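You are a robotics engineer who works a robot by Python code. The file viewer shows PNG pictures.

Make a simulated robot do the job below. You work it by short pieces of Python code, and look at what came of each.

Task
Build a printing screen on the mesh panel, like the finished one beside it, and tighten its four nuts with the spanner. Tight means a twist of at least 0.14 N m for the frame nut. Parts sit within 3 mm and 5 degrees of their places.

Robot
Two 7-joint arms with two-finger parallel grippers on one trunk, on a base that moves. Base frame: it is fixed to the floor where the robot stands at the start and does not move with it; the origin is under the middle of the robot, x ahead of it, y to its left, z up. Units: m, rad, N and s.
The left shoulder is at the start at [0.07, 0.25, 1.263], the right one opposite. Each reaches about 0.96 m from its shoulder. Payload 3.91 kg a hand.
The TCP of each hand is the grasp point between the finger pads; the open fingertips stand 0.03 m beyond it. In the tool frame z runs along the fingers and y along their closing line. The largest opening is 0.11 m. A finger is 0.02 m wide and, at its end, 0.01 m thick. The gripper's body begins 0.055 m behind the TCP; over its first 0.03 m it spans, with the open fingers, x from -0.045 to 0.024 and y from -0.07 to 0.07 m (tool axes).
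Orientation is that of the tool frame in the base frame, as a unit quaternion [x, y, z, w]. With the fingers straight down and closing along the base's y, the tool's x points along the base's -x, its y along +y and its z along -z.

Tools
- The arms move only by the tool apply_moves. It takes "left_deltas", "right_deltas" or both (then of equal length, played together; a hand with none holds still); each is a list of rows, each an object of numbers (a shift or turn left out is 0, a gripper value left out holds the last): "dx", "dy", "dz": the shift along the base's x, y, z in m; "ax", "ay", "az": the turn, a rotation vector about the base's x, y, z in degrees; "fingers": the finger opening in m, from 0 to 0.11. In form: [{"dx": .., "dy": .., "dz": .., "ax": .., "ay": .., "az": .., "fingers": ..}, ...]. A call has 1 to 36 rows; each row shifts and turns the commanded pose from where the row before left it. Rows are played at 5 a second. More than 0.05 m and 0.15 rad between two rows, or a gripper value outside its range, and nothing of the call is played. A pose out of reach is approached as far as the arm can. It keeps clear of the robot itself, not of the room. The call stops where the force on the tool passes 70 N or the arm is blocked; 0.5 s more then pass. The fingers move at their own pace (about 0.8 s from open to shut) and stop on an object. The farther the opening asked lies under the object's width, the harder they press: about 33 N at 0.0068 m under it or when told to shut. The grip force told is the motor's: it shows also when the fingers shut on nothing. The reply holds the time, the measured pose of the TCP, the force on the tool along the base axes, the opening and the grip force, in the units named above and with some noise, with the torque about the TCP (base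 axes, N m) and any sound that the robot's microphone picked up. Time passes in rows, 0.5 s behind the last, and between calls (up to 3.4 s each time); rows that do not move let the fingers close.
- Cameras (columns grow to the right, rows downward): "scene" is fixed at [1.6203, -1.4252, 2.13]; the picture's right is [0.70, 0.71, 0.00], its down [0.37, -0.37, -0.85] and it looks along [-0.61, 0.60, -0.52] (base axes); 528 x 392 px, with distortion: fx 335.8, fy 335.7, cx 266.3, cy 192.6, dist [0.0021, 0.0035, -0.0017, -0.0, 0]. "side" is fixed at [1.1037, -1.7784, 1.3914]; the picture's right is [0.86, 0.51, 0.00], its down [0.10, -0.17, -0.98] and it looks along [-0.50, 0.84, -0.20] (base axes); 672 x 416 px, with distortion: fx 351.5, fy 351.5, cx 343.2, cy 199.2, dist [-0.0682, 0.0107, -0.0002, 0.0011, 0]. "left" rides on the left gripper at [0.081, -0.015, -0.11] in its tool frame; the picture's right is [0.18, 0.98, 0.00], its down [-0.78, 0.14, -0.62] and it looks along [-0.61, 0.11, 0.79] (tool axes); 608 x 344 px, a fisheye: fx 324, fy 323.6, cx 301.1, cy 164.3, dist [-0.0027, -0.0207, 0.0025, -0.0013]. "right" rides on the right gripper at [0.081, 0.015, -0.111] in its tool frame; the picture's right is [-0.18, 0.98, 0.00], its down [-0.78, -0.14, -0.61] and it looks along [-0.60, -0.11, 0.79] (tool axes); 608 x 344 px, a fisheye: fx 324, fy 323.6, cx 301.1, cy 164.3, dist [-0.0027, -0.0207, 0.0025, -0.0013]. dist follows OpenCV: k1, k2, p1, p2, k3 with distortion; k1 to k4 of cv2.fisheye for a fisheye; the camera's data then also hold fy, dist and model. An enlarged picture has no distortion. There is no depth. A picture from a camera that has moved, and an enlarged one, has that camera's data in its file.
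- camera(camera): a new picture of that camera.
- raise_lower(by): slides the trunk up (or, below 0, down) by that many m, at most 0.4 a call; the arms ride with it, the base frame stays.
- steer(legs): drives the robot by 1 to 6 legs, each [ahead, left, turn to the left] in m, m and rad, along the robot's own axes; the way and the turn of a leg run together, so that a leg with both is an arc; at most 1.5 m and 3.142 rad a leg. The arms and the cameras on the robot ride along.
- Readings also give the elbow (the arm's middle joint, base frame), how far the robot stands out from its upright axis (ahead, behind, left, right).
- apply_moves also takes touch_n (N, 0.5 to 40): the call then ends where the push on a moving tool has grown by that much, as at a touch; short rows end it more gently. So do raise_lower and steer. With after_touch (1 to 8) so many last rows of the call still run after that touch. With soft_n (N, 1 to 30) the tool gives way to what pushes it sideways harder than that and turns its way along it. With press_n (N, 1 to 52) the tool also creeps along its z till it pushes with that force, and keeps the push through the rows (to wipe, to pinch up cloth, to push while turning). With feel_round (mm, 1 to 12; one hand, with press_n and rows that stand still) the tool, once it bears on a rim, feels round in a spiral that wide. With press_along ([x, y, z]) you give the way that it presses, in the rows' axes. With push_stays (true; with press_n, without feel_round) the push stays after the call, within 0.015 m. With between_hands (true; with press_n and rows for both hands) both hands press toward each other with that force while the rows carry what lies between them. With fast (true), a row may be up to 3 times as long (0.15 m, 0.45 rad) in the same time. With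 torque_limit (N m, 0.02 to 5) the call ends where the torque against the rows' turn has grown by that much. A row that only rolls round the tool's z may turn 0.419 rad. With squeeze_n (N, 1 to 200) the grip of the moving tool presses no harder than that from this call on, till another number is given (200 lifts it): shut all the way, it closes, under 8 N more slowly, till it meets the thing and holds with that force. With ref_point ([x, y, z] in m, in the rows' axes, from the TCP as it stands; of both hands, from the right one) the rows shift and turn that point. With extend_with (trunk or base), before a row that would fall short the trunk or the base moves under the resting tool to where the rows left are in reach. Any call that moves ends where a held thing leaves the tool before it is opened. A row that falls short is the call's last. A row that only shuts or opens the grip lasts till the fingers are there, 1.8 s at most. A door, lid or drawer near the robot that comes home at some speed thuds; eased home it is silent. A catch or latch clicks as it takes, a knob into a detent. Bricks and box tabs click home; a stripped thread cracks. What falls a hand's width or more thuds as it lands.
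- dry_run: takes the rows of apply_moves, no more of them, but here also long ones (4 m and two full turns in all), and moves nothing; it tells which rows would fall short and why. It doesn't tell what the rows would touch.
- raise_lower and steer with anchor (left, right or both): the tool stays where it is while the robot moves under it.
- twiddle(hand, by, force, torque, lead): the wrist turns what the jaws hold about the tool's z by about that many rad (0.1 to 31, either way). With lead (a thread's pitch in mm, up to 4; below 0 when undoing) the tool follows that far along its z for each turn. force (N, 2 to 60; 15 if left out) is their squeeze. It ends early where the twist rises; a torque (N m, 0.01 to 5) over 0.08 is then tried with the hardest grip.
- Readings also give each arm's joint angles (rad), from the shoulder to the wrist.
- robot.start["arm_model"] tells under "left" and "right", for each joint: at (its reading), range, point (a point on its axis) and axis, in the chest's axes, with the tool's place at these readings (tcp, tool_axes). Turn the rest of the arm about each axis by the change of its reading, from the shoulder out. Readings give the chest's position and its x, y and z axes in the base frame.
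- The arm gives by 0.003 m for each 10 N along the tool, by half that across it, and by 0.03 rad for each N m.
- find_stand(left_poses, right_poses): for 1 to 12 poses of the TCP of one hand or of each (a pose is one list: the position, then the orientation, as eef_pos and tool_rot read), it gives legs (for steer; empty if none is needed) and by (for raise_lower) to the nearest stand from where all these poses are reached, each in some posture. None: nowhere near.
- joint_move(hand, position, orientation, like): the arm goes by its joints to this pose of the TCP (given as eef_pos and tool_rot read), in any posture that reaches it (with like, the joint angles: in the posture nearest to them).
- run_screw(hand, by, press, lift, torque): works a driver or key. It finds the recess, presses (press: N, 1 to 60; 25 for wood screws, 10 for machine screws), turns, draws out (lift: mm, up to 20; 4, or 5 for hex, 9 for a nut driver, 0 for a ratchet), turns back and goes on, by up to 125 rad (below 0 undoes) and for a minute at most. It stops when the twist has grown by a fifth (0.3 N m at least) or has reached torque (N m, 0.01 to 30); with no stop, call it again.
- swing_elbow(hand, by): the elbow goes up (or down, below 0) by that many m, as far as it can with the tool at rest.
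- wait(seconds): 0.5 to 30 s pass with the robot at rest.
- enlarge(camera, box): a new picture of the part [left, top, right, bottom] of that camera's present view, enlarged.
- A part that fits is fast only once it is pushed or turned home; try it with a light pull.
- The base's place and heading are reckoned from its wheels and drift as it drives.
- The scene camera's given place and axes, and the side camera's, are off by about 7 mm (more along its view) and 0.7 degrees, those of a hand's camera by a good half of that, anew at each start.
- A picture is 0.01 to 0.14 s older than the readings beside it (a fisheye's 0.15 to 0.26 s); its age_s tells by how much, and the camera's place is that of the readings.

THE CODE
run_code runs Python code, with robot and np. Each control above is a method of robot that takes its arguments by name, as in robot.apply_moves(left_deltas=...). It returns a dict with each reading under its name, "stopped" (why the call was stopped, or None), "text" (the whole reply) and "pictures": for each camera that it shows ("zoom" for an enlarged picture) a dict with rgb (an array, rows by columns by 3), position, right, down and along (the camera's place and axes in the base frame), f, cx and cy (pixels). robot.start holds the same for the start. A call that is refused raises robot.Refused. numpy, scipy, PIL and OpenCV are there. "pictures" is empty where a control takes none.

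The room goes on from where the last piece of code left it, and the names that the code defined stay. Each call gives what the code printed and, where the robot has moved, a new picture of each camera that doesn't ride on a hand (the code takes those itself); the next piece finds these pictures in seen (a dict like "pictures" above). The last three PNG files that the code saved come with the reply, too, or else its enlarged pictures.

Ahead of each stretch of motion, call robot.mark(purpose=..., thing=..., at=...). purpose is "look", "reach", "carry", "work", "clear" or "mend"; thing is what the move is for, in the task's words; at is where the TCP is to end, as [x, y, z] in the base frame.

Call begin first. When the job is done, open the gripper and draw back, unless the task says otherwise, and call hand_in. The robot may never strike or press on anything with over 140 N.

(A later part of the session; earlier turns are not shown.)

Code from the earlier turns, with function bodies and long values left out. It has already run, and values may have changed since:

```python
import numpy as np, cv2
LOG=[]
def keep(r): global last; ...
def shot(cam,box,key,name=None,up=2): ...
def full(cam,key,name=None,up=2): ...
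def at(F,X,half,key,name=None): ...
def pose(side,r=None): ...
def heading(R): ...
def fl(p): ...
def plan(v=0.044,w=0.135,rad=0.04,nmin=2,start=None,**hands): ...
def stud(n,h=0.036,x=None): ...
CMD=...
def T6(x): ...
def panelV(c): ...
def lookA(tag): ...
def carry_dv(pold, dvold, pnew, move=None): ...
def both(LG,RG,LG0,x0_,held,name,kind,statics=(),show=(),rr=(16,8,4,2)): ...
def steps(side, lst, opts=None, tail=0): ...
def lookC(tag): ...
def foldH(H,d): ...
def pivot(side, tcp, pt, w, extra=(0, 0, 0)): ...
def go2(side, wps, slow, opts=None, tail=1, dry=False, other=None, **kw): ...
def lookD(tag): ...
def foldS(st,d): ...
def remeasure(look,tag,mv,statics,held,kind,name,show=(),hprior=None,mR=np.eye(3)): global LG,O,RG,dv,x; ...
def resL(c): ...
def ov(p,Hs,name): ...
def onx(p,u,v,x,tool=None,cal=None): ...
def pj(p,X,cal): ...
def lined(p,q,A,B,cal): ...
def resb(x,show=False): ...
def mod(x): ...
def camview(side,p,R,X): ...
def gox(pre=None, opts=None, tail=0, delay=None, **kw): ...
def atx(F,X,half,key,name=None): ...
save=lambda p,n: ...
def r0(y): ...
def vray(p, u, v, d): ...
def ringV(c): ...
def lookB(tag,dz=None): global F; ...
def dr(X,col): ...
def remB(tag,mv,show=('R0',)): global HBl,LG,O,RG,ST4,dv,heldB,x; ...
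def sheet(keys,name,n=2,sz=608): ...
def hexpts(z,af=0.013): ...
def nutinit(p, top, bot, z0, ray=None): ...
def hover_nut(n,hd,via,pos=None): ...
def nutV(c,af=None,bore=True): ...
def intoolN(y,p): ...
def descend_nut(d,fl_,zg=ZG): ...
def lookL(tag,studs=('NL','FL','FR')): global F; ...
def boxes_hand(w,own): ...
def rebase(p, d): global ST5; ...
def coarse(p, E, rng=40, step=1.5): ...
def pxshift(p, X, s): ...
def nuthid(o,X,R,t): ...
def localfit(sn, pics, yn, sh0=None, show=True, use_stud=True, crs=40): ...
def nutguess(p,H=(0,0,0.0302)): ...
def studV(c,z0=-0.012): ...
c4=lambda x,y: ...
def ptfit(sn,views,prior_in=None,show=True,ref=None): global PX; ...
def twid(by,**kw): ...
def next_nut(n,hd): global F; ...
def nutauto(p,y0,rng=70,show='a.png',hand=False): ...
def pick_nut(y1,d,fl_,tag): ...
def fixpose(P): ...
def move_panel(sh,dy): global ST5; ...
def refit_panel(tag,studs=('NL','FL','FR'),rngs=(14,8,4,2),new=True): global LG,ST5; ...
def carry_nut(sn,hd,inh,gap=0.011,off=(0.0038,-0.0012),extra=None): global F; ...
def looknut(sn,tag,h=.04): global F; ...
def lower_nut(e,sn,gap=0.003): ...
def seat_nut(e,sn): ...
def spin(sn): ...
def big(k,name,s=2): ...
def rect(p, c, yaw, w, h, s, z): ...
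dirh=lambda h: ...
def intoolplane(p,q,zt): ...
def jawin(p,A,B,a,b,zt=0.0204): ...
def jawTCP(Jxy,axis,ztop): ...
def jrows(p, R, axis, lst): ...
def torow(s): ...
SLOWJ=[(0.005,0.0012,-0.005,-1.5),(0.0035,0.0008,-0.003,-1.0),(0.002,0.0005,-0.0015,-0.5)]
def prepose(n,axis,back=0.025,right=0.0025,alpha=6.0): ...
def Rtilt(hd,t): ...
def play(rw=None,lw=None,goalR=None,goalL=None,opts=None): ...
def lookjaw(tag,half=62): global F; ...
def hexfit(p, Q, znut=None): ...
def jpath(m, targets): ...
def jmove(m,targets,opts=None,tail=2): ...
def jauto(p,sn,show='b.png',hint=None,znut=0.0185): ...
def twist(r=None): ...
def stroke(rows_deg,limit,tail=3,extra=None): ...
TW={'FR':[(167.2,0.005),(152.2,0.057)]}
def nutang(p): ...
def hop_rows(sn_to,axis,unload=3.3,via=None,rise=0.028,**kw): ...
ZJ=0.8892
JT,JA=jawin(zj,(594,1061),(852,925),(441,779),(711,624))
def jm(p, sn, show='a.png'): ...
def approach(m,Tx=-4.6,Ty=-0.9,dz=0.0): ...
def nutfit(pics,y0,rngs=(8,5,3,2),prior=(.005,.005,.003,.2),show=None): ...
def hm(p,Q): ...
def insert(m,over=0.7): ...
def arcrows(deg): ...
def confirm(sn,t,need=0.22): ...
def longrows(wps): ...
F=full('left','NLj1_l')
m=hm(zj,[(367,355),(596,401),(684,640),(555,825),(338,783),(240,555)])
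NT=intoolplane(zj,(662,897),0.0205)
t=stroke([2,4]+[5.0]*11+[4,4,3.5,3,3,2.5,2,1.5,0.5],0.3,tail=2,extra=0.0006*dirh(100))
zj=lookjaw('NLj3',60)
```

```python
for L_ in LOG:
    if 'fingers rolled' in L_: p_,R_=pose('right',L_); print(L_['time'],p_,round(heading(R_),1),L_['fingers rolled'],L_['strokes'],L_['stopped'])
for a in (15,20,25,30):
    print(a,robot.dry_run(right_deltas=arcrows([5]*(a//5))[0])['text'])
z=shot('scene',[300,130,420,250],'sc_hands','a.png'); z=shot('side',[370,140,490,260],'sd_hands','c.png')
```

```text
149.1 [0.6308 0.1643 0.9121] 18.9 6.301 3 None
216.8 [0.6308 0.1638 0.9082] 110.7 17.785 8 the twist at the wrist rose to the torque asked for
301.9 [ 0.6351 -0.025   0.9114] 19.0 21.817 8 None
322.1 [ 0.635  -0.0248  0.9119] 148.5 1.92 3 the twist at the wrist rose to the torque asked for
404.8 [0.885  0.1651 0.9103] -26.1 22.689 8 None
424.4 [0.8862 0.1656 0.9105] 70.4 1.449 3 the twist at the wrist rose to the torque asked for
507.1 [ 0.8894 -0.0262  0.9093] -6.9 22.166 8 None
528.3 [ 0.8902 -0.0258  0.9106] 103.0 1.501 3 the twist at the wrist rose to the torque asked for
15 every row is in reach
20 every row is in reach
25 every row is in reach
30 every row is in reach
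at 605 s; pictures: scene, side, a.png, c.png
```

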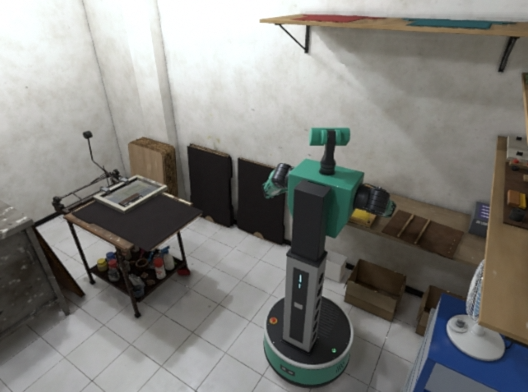

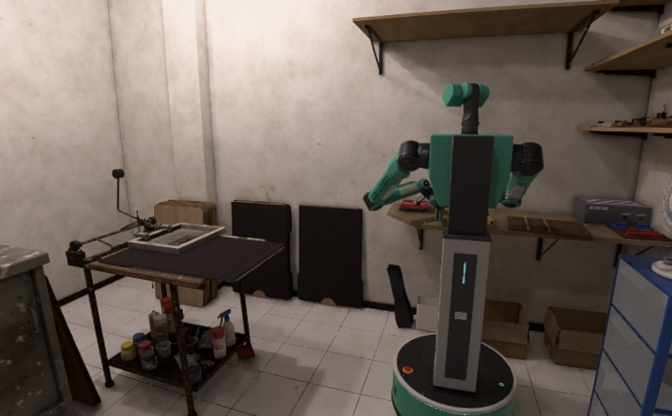

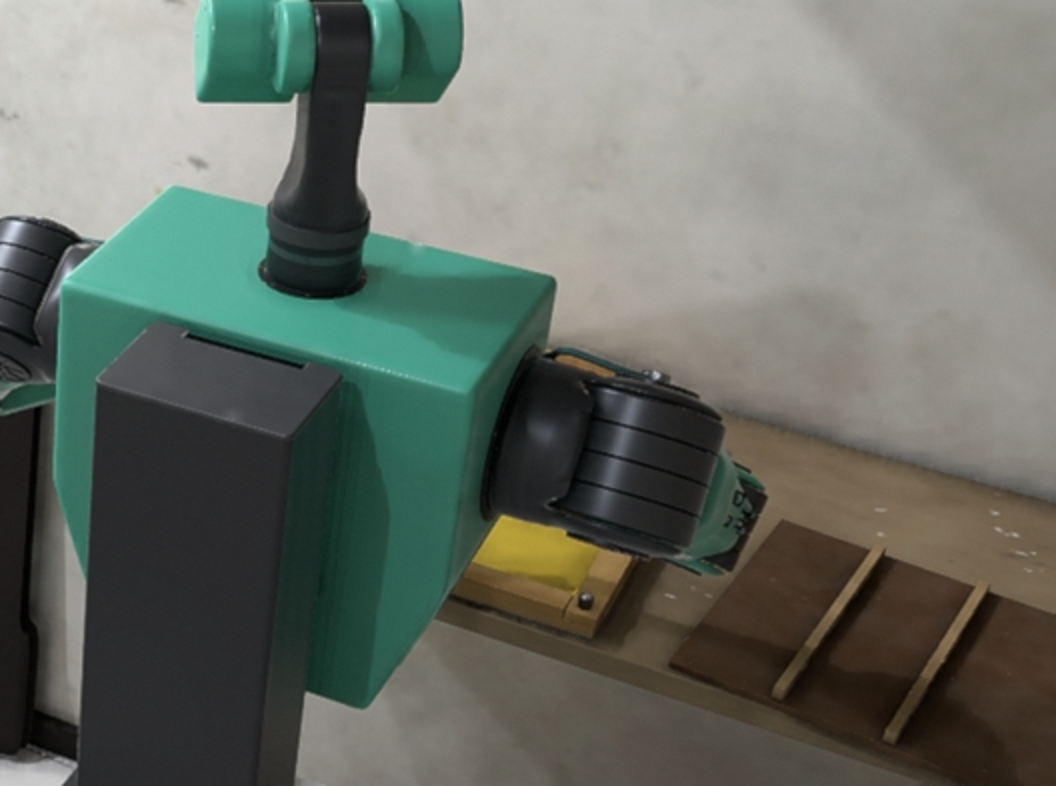

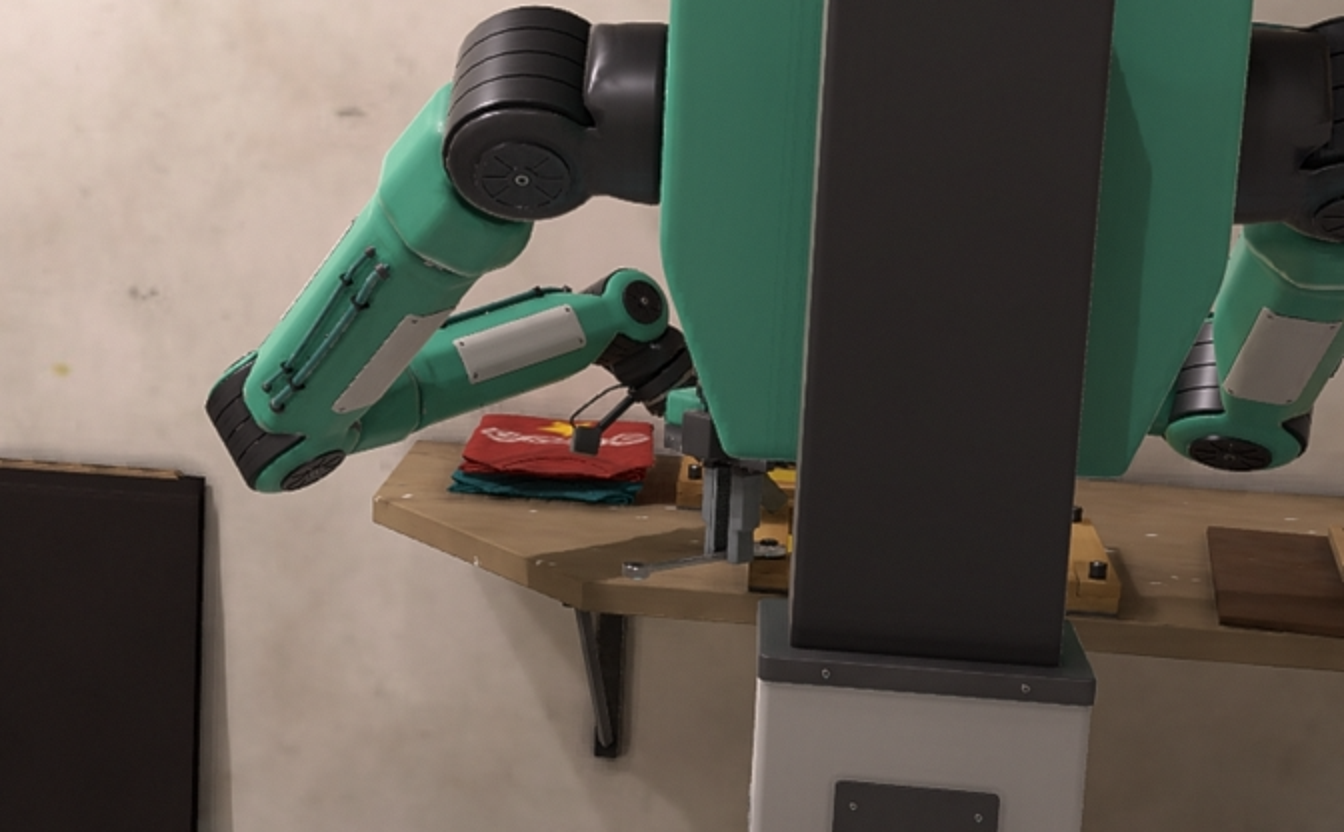

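```python
t=stroke([1.5,3,3,3,3,3,3,2.5,2,1.5,1,0.5],0.3,tail=2); tm=confirm('NL',t)
zj=lookjaw('NLj4',60)
```

```text
right [ 0.5947 -0.0445  0.911 ] hd 20.67 zax [ 0.0004 -0.01   -1.    ] F [-2.3 -0.5 -3.3] T [0.   0.16 0.09] w 0.0136 g 32.7  err mm [-1.1557 -0.972  -0.1   ] deg [-0.5724 -0.0226  0.3584] 
   q [0.908, 0.019, -1.342, 1.71, -2.215, 1.826, 2.749] elb [ 0.9572 -0.0708  1.0218]
  t 608.2 chest z 1.2626 {'stopped': None, 'left_mean force': [1.24, 0.38, 17.76], 'left_still pressing with': 18, 'right_mean force': [-1.14, -0.85, -2.01], "right joints allow a turn about the tool's z of": [0.349, -5.934]}
heading 20.7 twist about nut 0.086 (Tz 0.09 force part -0.004 single 0.066 ) force in tool axes [-1.4 -0.   2. ]
heading 20.7 twist about nut 0.096 (Tz 0.1 force part -0.004 single 0.058 ) force in tool axes [-2.   0.   1.3]
heading 20.7 twist about nut 0.08 (Tz 0.09 force part -0.01 single 0.06 ) force in tool axes [-1.9 -0.1  1.5]
mean 0.088
at 609 s; pictures: scene, side, b.png
```

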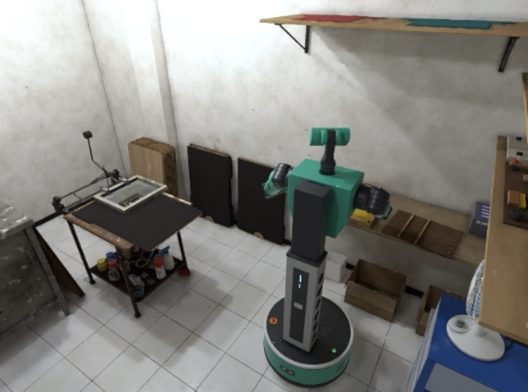

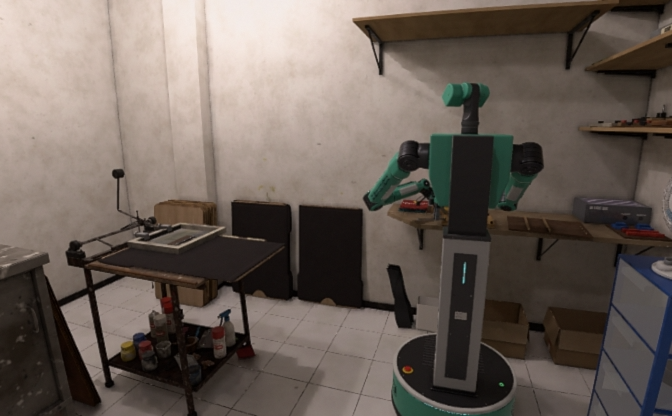

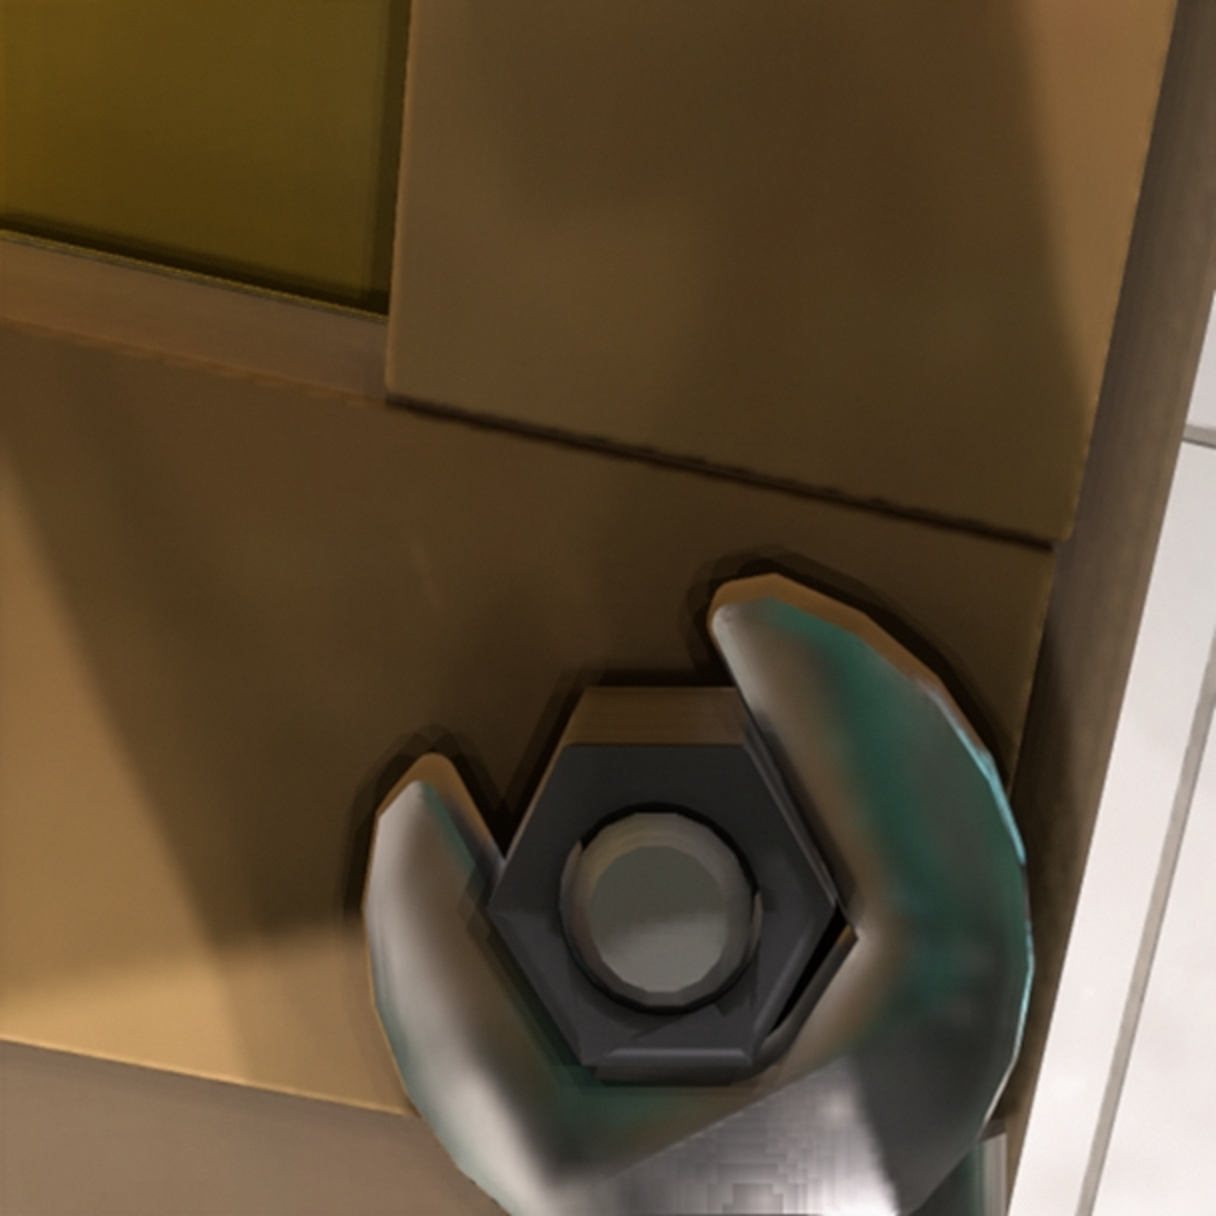

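```python
ZJ=0.8905
def hop_same(sn,axis,unload=3.0,rise=0.018,**kw):
    p,R=CMD['right']; ax0=heading(R)+JA+unload; c=p+R@NT
    off,p1,R1=jrows(p,R,ax0,[(0,0,0,unload*0.5),(-0.0005,0,0.0003,unload*0.5),(-0.002,0,0.002,0),(-0.003,0,0.004,0),(-0.004,0,0.006,0)])
    pp,Rp=prepose(c,axis,**kw); a0=ax0; a1=heading(Rp)%360+JA; wps=[]
    for f,back,dz in ((0.1,0.016,rise),(0.35,0.024,rise),(0.6,0.03,rise),(0.85,0.035,rise-0.003)):
        a=a0+(a1-a0)*f; wps.append(jawTCP(c-back*dirh(a),a,ZJ+dz))
    st=dict(CMD); st['right']=(p1,R1); rows,goal=plan(start=st,right=wps+[(pp,Rp)]); sl,pe,Re=jrows(pp,Rp,axis,SLOWJ)
    return [torow(s) for s in off]+rows['right_deltas']+[torow(s) for s in sl]+[{},{}],pe,Re
rw,pe,Re=hop_same('NL',160.0,alpha=6.0,right=0.0024); txt=robot.dry_run(right_deltas=rw)['text']; print(len(rw),pe,heading(Re),txt)
if 'every row' in txt:
    robot.mark(purpose='carry',thing='spanner, to the near left nut for a second stroke',at=fl(pe))
    play(rw,None,(pe,Re))
    zj=lookjaw('NLk0',62); F=full('left','NLk0_l'); at(F,stud('NL',.03)+[0.015,-0.01,0],45,'NLk0_lz','c.png')
```

```text
30 [ 0.7074 -0.0517  0.9109] 150.2875151098169 every row is in reach
right [ 0.7072 -0.0521  0.9101] hd 150.42 zax [ 0.0026  0.0011 -1.    ] F [ 0.3 -0.3 -0.4] T [0.03 0.03 0.03] w 0.0135 g 33.3  err mm [-0.163  -0.4349 -0.8   ] deg [ 0.0613 -0.15    0.1314] 
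   q [1.246, 0.319, -1.693, 1.977, -1.948, 1.496, 0.649] elb [ 1.0766 -0.0238  1.1363]
  t 615.3 chest z 1.2637 {'stopped': None, 'left_mean force': [0.33, -0.13, 18.77], 'left_still pressing with': 18, 'right_mean force': [-0.1, 0.07, -0.81], "right joints allow a turn about the tool's z of": [2.618, -3.665]}
at 615 s; pictures: scene, side, b.png, c.png
```

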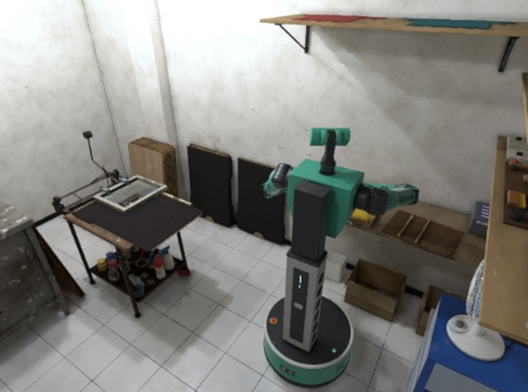

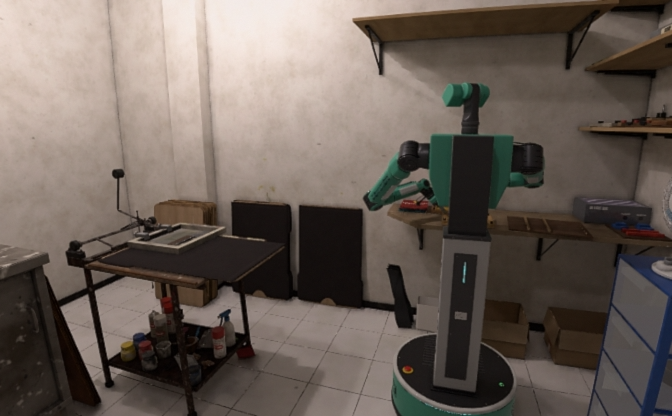

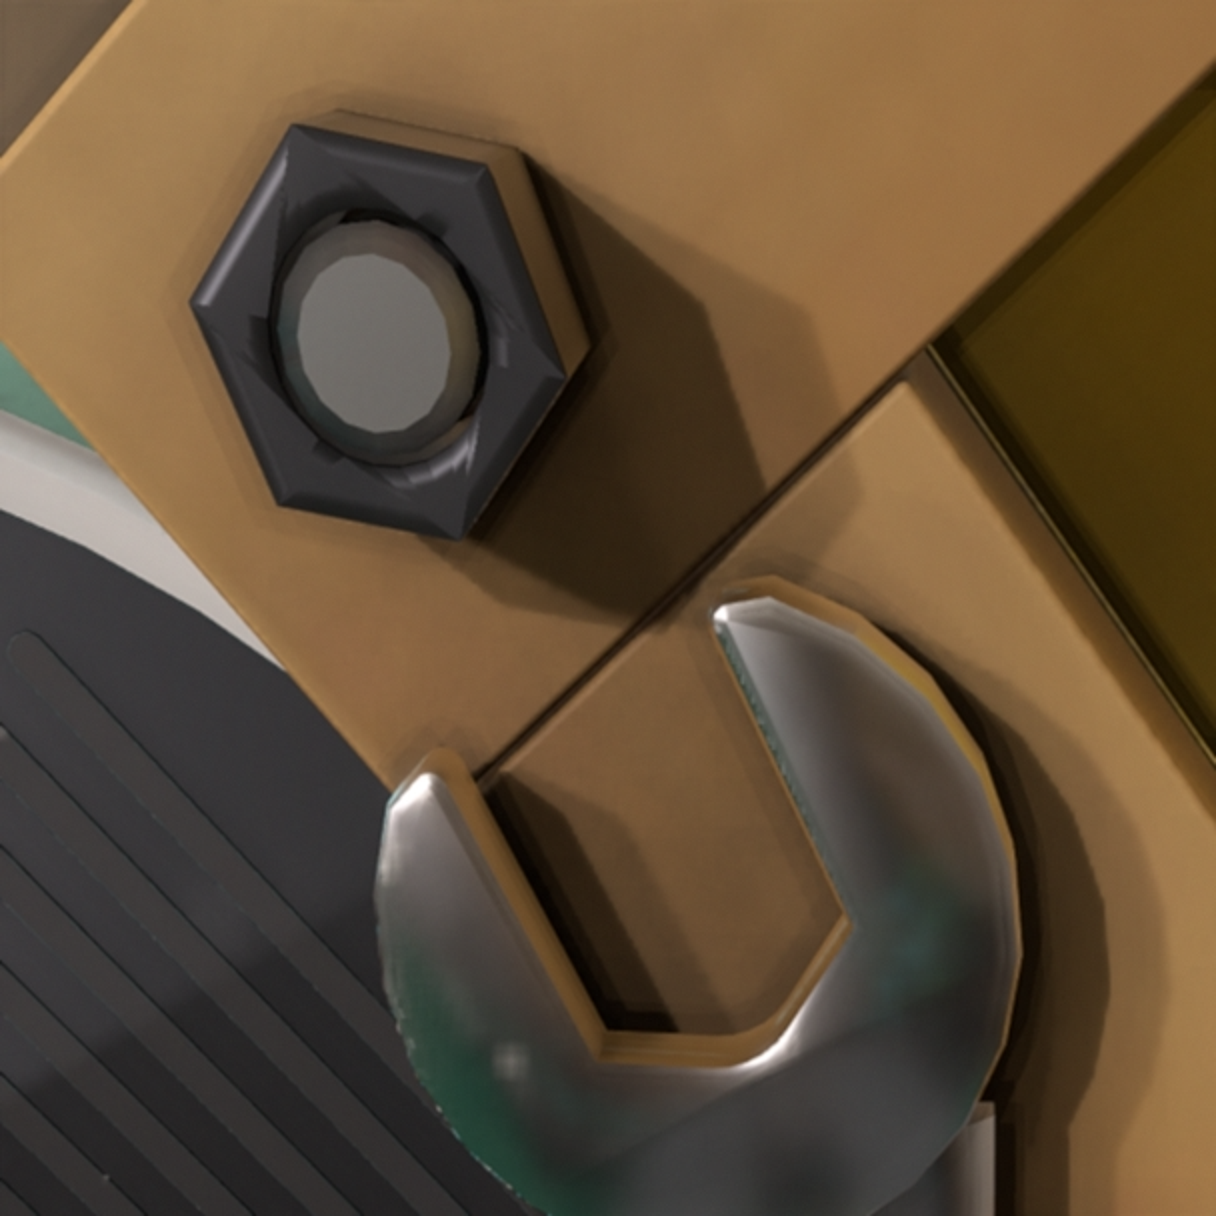

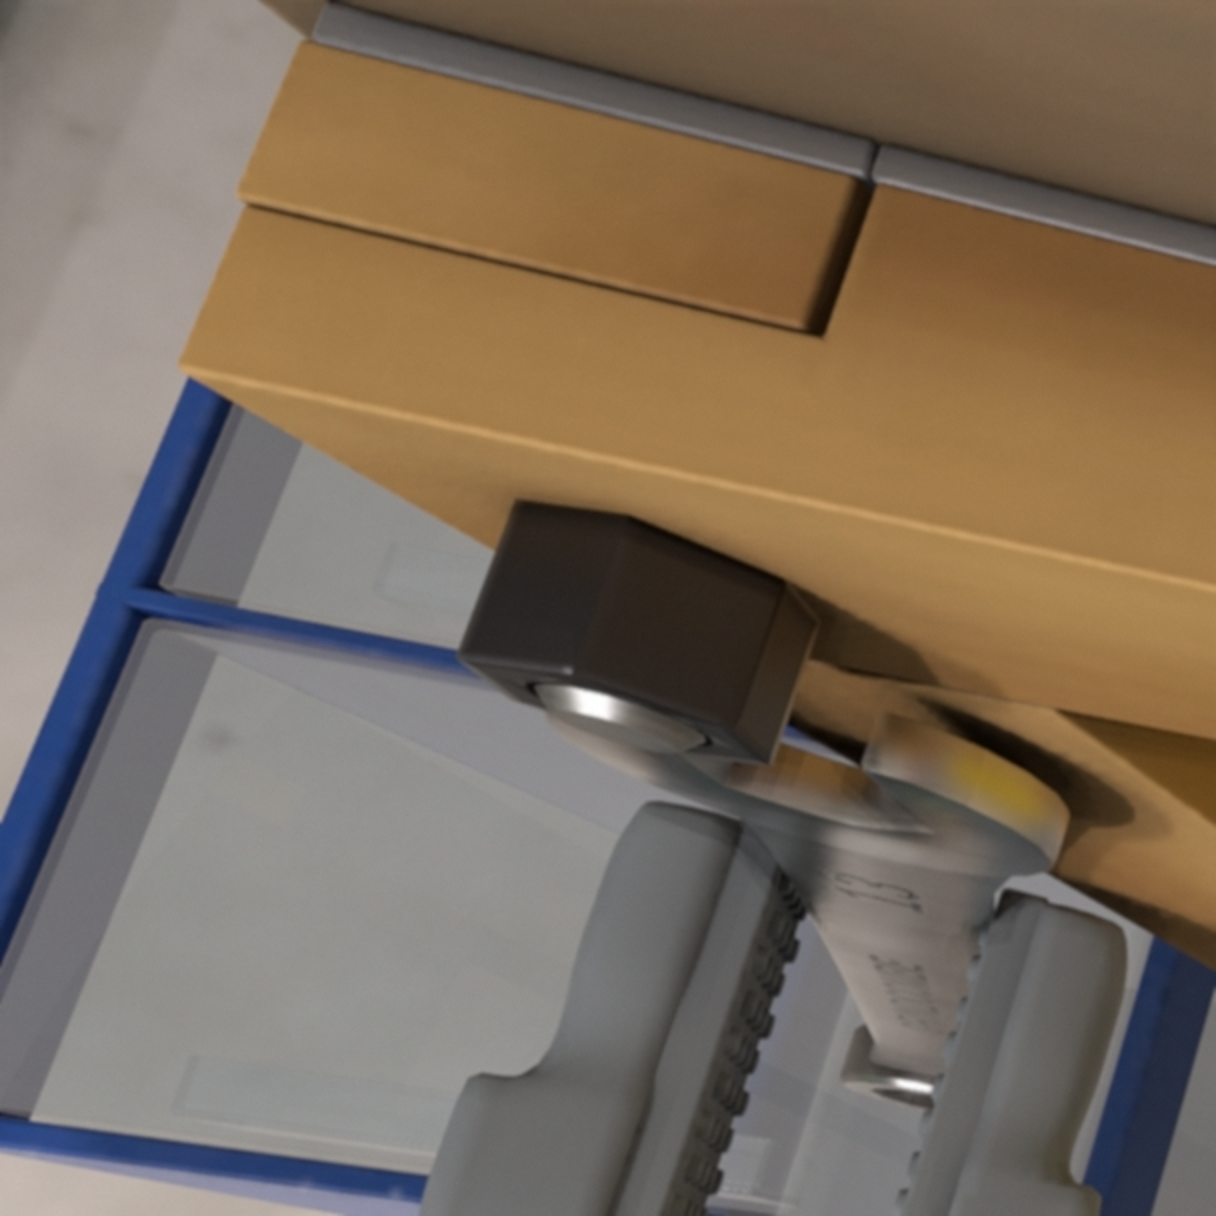

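```python
m=hm(zj,[(291,124),(486,165),(566,379),(459,540),(277,504),(190,302)])
robot.mark(purpose='carry',thing='spanner, onto the near left nut',at=fl(jawTCP(stud('NL'),160,ZJ)[0]))
approach(m,Tx=-4.6,Ty=-0.9,dz=0.5)
zj=lookjaw('NLk1',50)
```

```text
free fit: tool mm [70.99 -9.37 20.55] rms px 0.5  FK says z 21.5
{'J': array([-24.31,  -3.  ]), 'T': array([-14.57,  -1.99]), 'alpha': np.float64(5.96), 'axis': np.float64(160.04), 'dz': np.float64(0.15)}
right [ 0.6968 -0.0488  0.9106] hd 150.42 zax [ 0.0026  0.0011 -1.    ] F [ 0.1  0.4 -0.7] T [ 0.02  0.02 -0.02] w 0.0135 g 32.8  err mm [-1.1721 -0.1878 -0.8   ] deg [ 0.0613 -0.15    0.1314] 
   q [1.248, 0.295, -1.686, 1.953, -1.941, 1.499, 0.649] elb [ 1.0661 -0.0201  1.1393]
  t 616.7 chest z 1.2638 {'stopped': None, 'left_mean force': [0.53, 0.17, 18.54], 'left_still pressing with': 18, 'right_mean force': [-0.13, -0.3, -0.66], "right joints allow a turn about the tool's z of": [2.618, -3.665]}
at 617 s; pictures: scene, side, b.png
```

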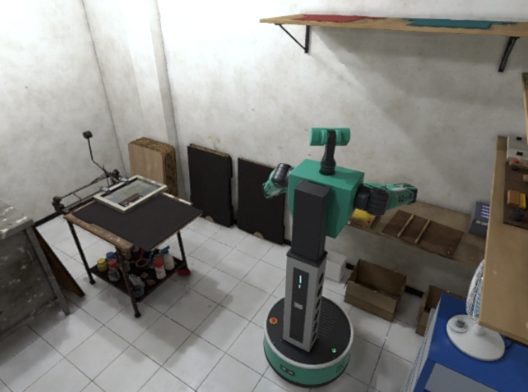

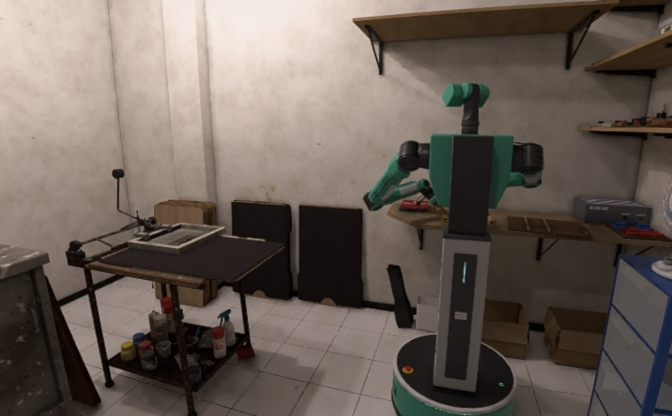

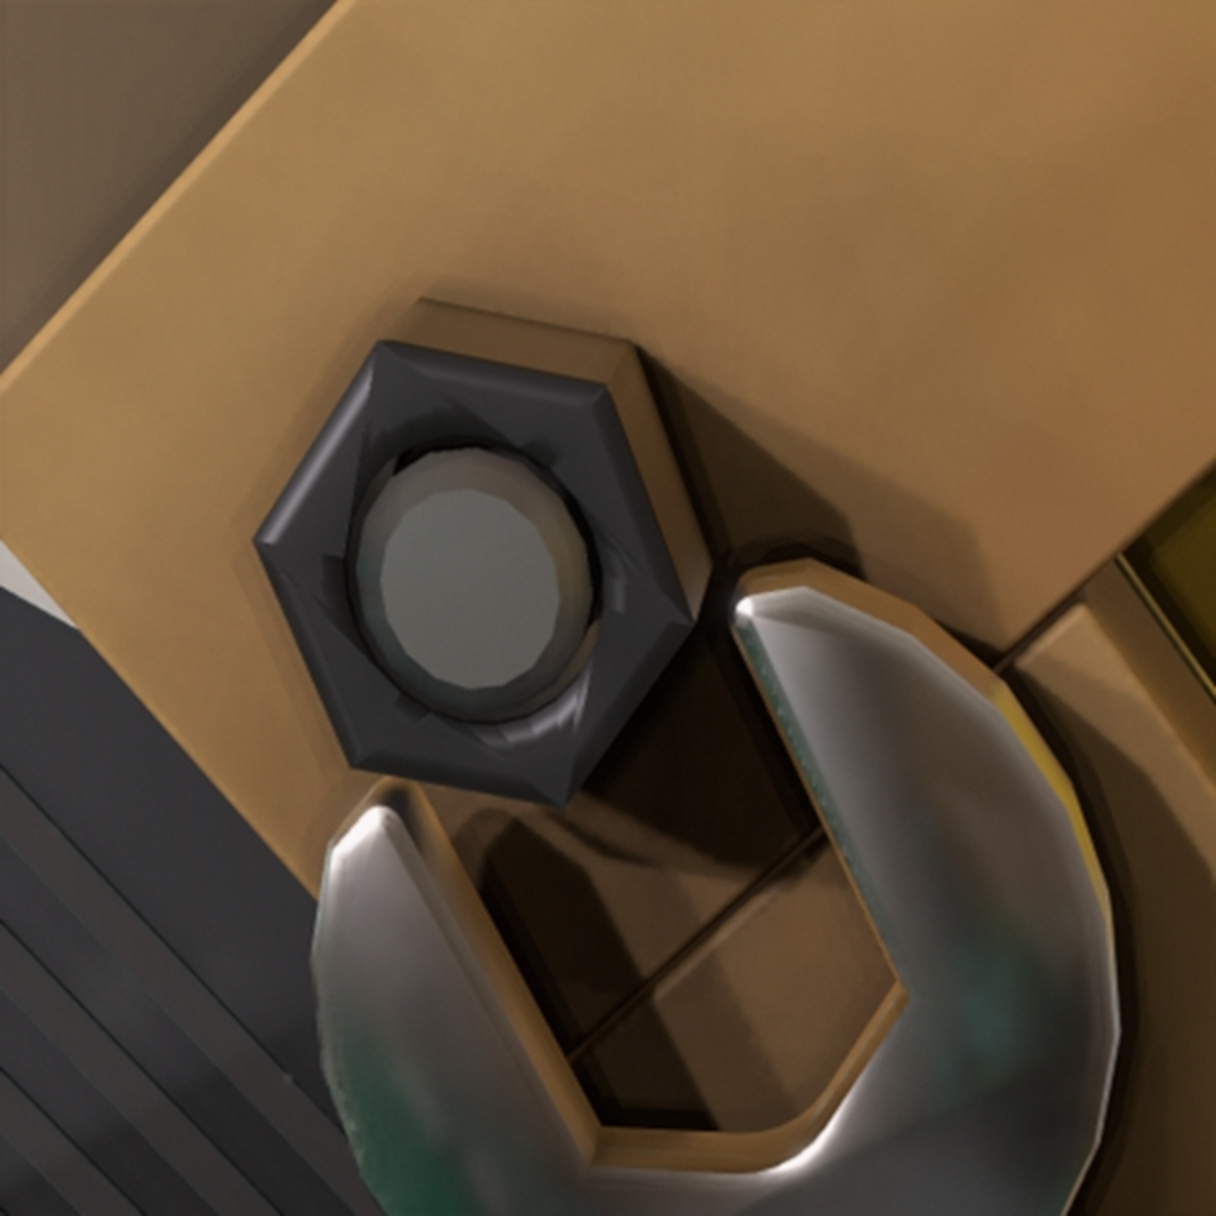

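```python
m=hm(zj,[(379,340),(606,384),(695,623),(567,807),(352,767),(254,540)])
insert(m); twist()
zj=lookjaw('NLk2',60)
```

```text
free fit: tool mm [61.18 -6.84 21.61] rms px 0.5  FK says z 22.0
{'J': array([-14.23,  -2.1 ]), 'T': array([-4.47, -1.13]), 'alpha': np.float64(5.65), 'axis': np.float64(160.35), 'dz': np.float64(1.21)}
right [ 0.6812 -0.0496  0.9113] hd 144.75 zax [-0.0018  0.0009 -1.    ] F [-0.4  0.6 -1.7] T [-0.02  0.02  0.  ] w 0.0135 g 32.8  err mm [-0.9113  0.1859 -0.1   ] deg [0.0495 0.1033 0.1091] 
   q [1.232, 0.258, -1.672, 1.927, -1.946, 1.513, 0.754] elb [ 1.0524 -0.0235  1.1324]
  t 619.5 chest z 1.2638 {'stopped': None, 'left_mean force': [0.7, -0.22, 18.11], 'left_still pressing with': 18, 'right_mean force': [-0.14, -0.03, -1.14], "right joints allow a turn about the tool's z of": [2.443, -3.84]}
heading 144.7 twist about nut -0.003 (Tz 0.0 force part -0.003 single 0.015 ) force in tool axes [ 0.1 -0.1  1.1]
at 620 s; pictures: scene, side, b.png
```

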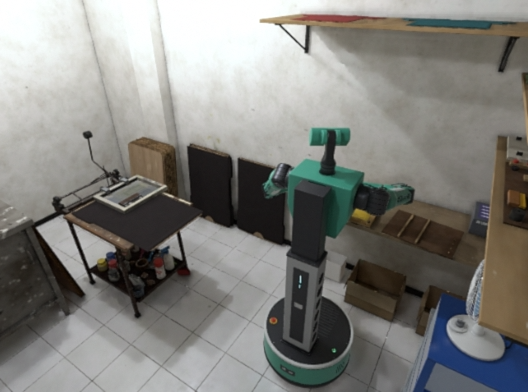

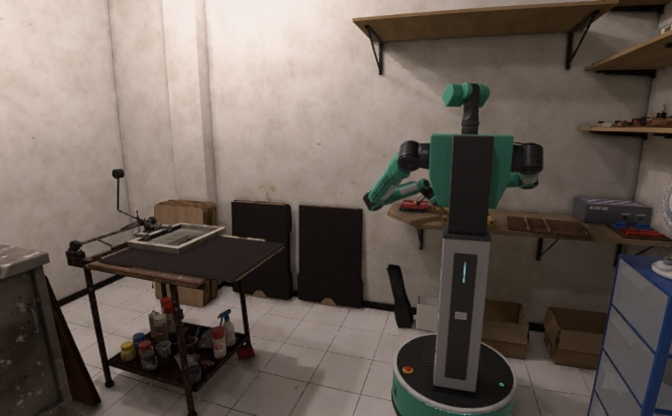

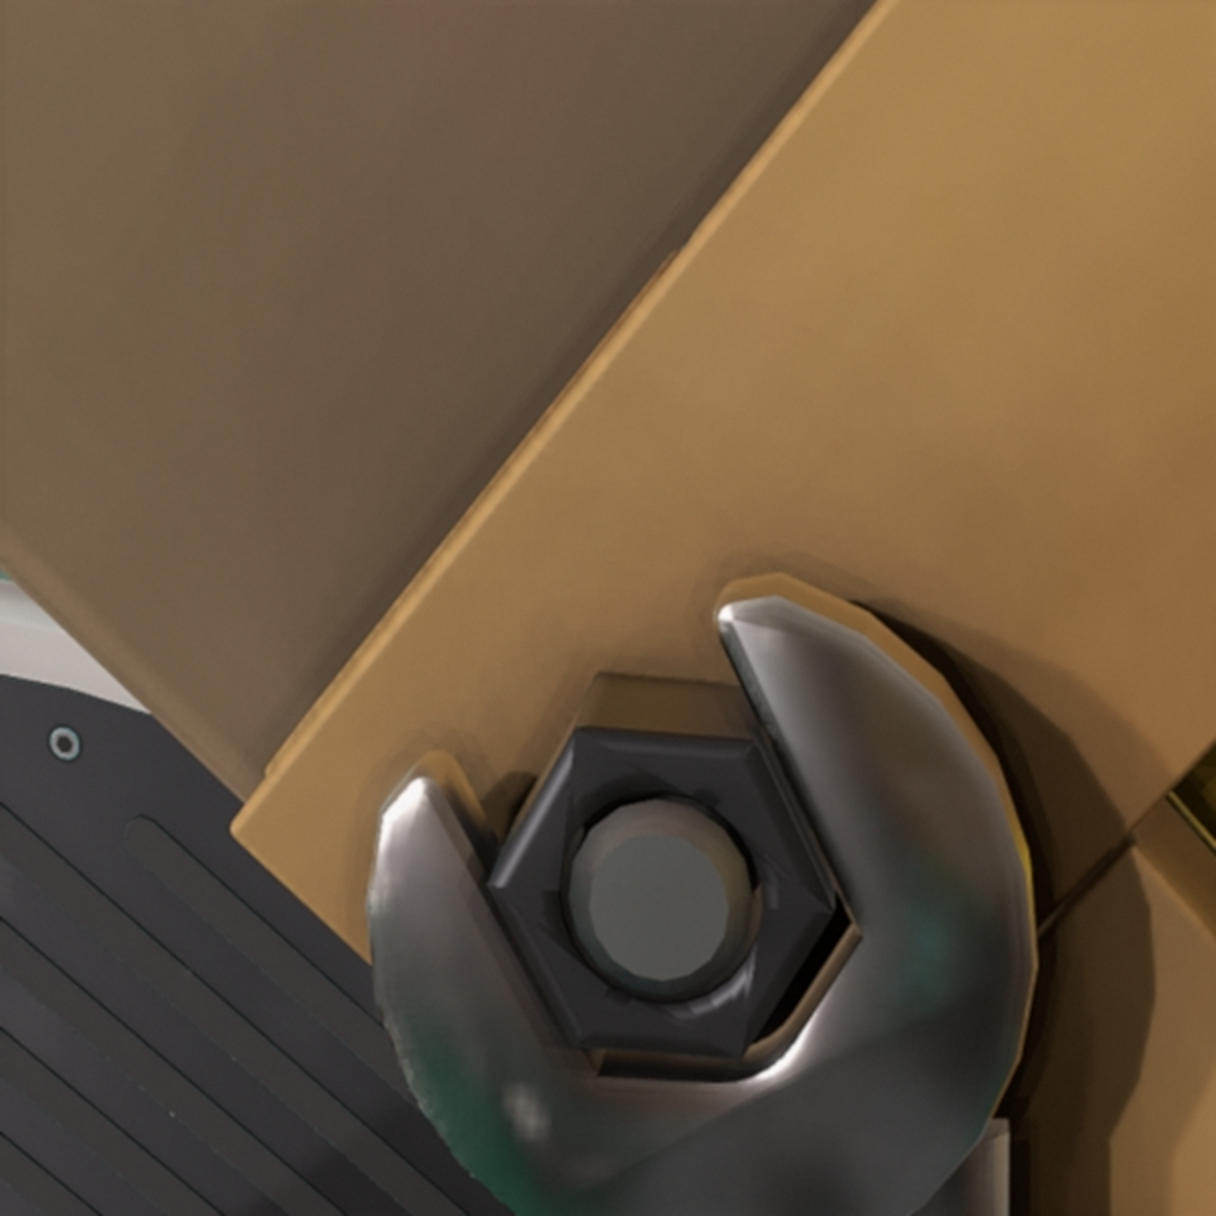

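```python
NT=intoolplane(zj,(662,893),0.021); print(NT*1e3)
def rowsfor(a,top=3.0):
    n=max(3,int(np.ceil(a/top))+1); w=np.ones(n); w[0]=w[-1]=0.5; return list(w/w.sum()*a)
def tighten(sn,first,hmin):
    a=first
    for i in range(12):
        h=heading(CMD['right'][1])%360; a=min(a,h-hmin)
        if a<2: print('out of room'); return None
        t=stroke(rowsfor(a,3.0 if a<30 else 5.0),0.3,tail=2); TW.setdefault(sn,[]).append((heading(pose('right')[1])%360,t))
        if last['stopped']: return None
        if t>0.19:
            t=confirm(sn,t)
            if t>0.22: return t
        a=float(np.clip((0.26-t)/0.011,4,19))
robot.mark(purpose='work',thing='near left nut, tightened with the spanner',at=fl(arcrows([40])[1]))
print(tighten('NL',22,30))
zj=lookjaw('NLk3',60)
```

```text
[48.8533 -2.9795 21.    ]
right [ 0.6699 -0.0635  0.9114] hd 123.09 zax [ 0.0064 -0.0047 -1.    ] F [-0.6 -2.2 -1. ] T [-0.04 -0.04  0.21] w 0.0136 g 33.5  err mm [ 0.4719 -0.0687  0.    ] deg [-0.2733 -0.3682  0.449 ] 
   q [1.182, 0.225, -1.634, 1.929, -1.976, 1.573, 1.15] elb [ 1.0381 -0.0266  1.1126]
  t 623.4 chest z 1.2638 {'stopped': None, 'left_mean force': [0.63, 0.6, 17.53], 'left_still pressing with': 18, 'right_mean force': [0.76, -2.75, -1.42], "right joints allow a turn about the tool's z of": [2.094, -4.189]}
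heading 123.1 twist about nut 0.126 (Tz 0.21 force part -0.084 single 0.121 ) force in tool axes [-2.4 -1.6  1.4]
right [ 0.6603 -0.0687  0.9101] hd 110.04 zax [ 0.0027  0.0029 -1.    ] F [ 3.1 -1.1  0.6] T [ 0.05 -0.    0.05] w 0.0136 g 33.1  err mm [-0.146 -0.074 -1.3  ] deg [ 0.1686 -0.1553 -0.4572] 
   q [1.148, 0.201, -1.609, 1.923, -2.007, 1.604, 1.384] elb [ 1.0283 -0.0271  1.0963]
  t 625.1 chest z 1.2638 {'stopped': None, 'left_mean force': [0.05, 0.16, 17.89], 'left_still pressing with': 18, 'right_mean force': [2.99, 0.66, 1.08], "right joints allow a turn about the tool's z of": [1.92, -4.538]}
heading 110.0 twist about nut 0.184 (Tz 0.05 force part 0.134 single 0.169 ) force in tool axes [-1.2  2.8 -1.1]
right [ 0.6548 -0.0709  0.911 ] hd 103.53 zax [ 0.0057 -0.0001 -1.    ] F [-0.2 -2.2 -1. ] T [-0.03 -0.01  0.15] w 0.0136 g 32.5  err mm [-0.115  -0.1859 -0.4   ] deg [-0.0063 -0.3241 -0.0498] 
   q [1.131, 0.187, -1.595, 1.915, -2.014, 1.621, 1.499] elb [ 1.0234 -0.0317  1.0929]
  t 627.2 chest z 1.2638 {'stopped': None, 'left_mean force': [0.43, 0.59, 18.06], 'left_still pressing with': 18, 'right_mean force': [0.47, -1.77, -1.87], "right joints allow a turn about the tool's z of": [1.745, -4.538]}
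heading 103.5 twist about nut 0.123 (Tz 0.15 force part -0.027 single 0.108 ) force in tool axes [-1.8 -0.5  1.9]
right [ 0.6439 -0.0744  0.9122] hd 91.19 zax [ 0.0061 -0.0079 -1.    ] F [ 0.  -2.1 -2.1] T [-0.04  0.    0.15] w 0.0136 g 33.0  err mm [-0.6349 -1.7302  0.8   ] deg [-0.4536 -0.3499  0.1046] 
   q [1.101, 0.159, -1.567, 1.894, -2.03, 1.653, 1.707] elb [ 1.0136 -0.0348  1.0817]
  t 630.2 chest z 1.2638 {'stopped': None, 'left_mean force': [0.7, 0.47, 17.5], 'left_still pressing with': 18, 'right_mean force': [1.09, -2.47, -1.89], "right joints allow a turn about the tool's z of": [1.571, -4.887]}
heading 91.2 twist about nut 0.158 (Tz 0.15 force part 0.008 single 0.144 ) force in tool axes [-2.7  0.3  1.9]
right [ 0.6366 -0.0733  0.9118] hd 82.06 zax [ 0.0033 -0.005  -1.    ] F [-0.1 -1.6 -1.8] T [-0.04  0.02  0.12] w 0.0136 g 33.2  err mm [ 0.0118 -0.6167  0.4   ] deg [-0.2883 -0.1872  0.2533] 
   q [1.08, 0.14, -1.546, 1.876, -2.046, 1.674, 1.857] elb [ 1.0032 -0.0391  1.0764]
  t 632.4 chest z 1.2638 {'stopped': None, 'left_mean force': [0.81, 0.24, 17.86], 'left_still pressing with': 18, 'right_mean force': [0.43, -1.66, -1.05], "right joints allow a turn about the tool's z of": [1.396, -4.887]}
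heading 82.1 twist about nut 0.125 (Tz 0.12 force part 0.005 single 0.124 ) force in tool axes [-1.7  0.2  1.1]
right [ 0.6254 -0.0701  0.9111] hd 69.58 zax [ 0.0045 -0.0089 -0.9999] F [-1.3 -2.1 -2.5] T [-0.06  0.02  0.26] w 0.0138 g 33.1  err mm [-0.8548  0.5694 -0.3   ] deg [-0.5112 -0.2589  0.0625] 
   q [1.051, 0.115, -1.515, 1.848, -2.066, 1.7, 2.053] elb [ 0.993  -0.0422  1.0648]
  t 635.3 chest z 1.2638 {'stopped': None, 'left_mean force': [1.62, 0.89, 17.7], 'left_still pressing with': 18, 'right_mean force': [-1.12, -2.68, -2.15], "right joints allow a turn about the tool's z of": [1.222, -5.236]}
heading 69.6 twist about nut 0.208 (Tz 0.26 force part -0.052 single 0.229 ) force in tool axes [-2.7 -0.9  2.2]
heading 69.6 twist about nut 0.138 (Tz 0.21 force part -0.072 single 0.111 ) force in tool axes [-2.7 -1.3  1.7]
heading 69.6 twist about nut 0.134 (Tz 0.21 force part -0.076 single 0.129 ) force in tool axes [-2.6 -1.4  2.3]
mean 0.16
right [ 0.6178 -0.0685  0.9108] hd 60.39 zax [ 0.0063  0.0004 -1.    ] F [ 1.1 -1.   1.5] T [0.03 0.02 0.2 ] w 0.0139 g 32.9  err mm [-1.278 -0.637 -0.6  ] deg [ 0.0245 -0.3615 -0.0313] 
   q [1.031, 0.091, -1.496, 1.826, -2.093, 1.723, 2.203] elb [ 0.9824 -0.045   1.0575]
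  t 639.0 chest z 1.2638 {'stopped': None, 'left_mean force': [0.77, 0.89, 17.94], 'left_still pressing with': 18, 'right_mean force': [0.32, -0.64, 0.69], "right joints allow a turn about the tool's z of": [1.047, -5.236]}
heading 60.4 twist about nut 0.221 (Tz 0.2 force part 0.021 single 0.269 ) force in tool axes [-0.5  0.5 -0.7]
heading 60.4 twist about nut 0.152 (Tz 0.17 force part -0.018 single 0.17 ) force in tool axes [ 0.1 -0.4 -1.3]
heading 60.4 twist about nut 0.137 (Tz 0.15 force part -0.013 single 0.106 ) force in tool axes [-0.6 -0.2 -1.1]
mean 0.17
right [ 0.6129 -0.0658  0.9113] hd 52.18 zax [ 0.0031 -0.0032 -1.    ] F [-1.  -2.3  0.8] T [-0.03 -0.03  0.15] w 0.014 g 33.4  err mm [-0.1805 -1.3982 -0.1   ] deg [-0.1819 -0.1805 -0.0592] 
   q [1.012, 0.077, -1.473, 1.801, -2.107, 1.737, 2.327] elb [ 0.9786 -0.0488  1.0514]
  t 642.1 chest z 1.2619 {'stopped': None, 'left_mean force': [1.21, 0.58, 17.9], 'left_still pressing with': 18, 'right_mean force': [-0.92, -2.73, 0.97], "right joints allow a turn about the tool's z of": [0.873, -5.411]}
heading 52.2 twist about nut 0.15 (Tz 0.15 force part 0.0 single 0.175 ) force in tool axes [-2.9  0.2 -1. ]
right [ 0.6051 -0.0598  0.9102] hd 42.87 zax [ 0.0033 -0.0054 -1.    ] F [-0.1 -2.2 -0.9] T [0.02 0.05 0.45] w 0.014 g 33.0  err mm [-1.3527 -0.8549 -1.2   ] deg [-0.3084 -0.1901  0.62  ] 
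   q [0.993, 0.059, -1.447, 1.775, -2.124, 1.754, 2.463] elb [ 0.9718 -0.0538  1.0473]
  t 644.8 chest z 1.2619 {'stopped': None, 'left_mean force': [1.06, 0.89, 17.64], 'left_still pressing with': 18, 'right_mean force': [-0.06, -2.81, -1.35], "right joints allow a turn about the tool's z of": [0.698, -5.585]}
heading 42.9 twist about nut 0.512 (Tz 0.45 force part 0.062 single 0.52 ) force in tool axes [-2.4  1.4  1.4]
heading 42.9 twist about nut 0.508 (Tz 0.45 force part 0.058 single 0.545 ) force in tool axes [-1.7  1.3  1.2]
heading 42.8 twist about nut 0.485 (Tz 0.44 force part 0.045 single 0.476 ) force in tool axes [-2.   1.   1.2]
mean 0.502
0.5015390037008358
at 646 s; pictures: scene, side, b.png
```

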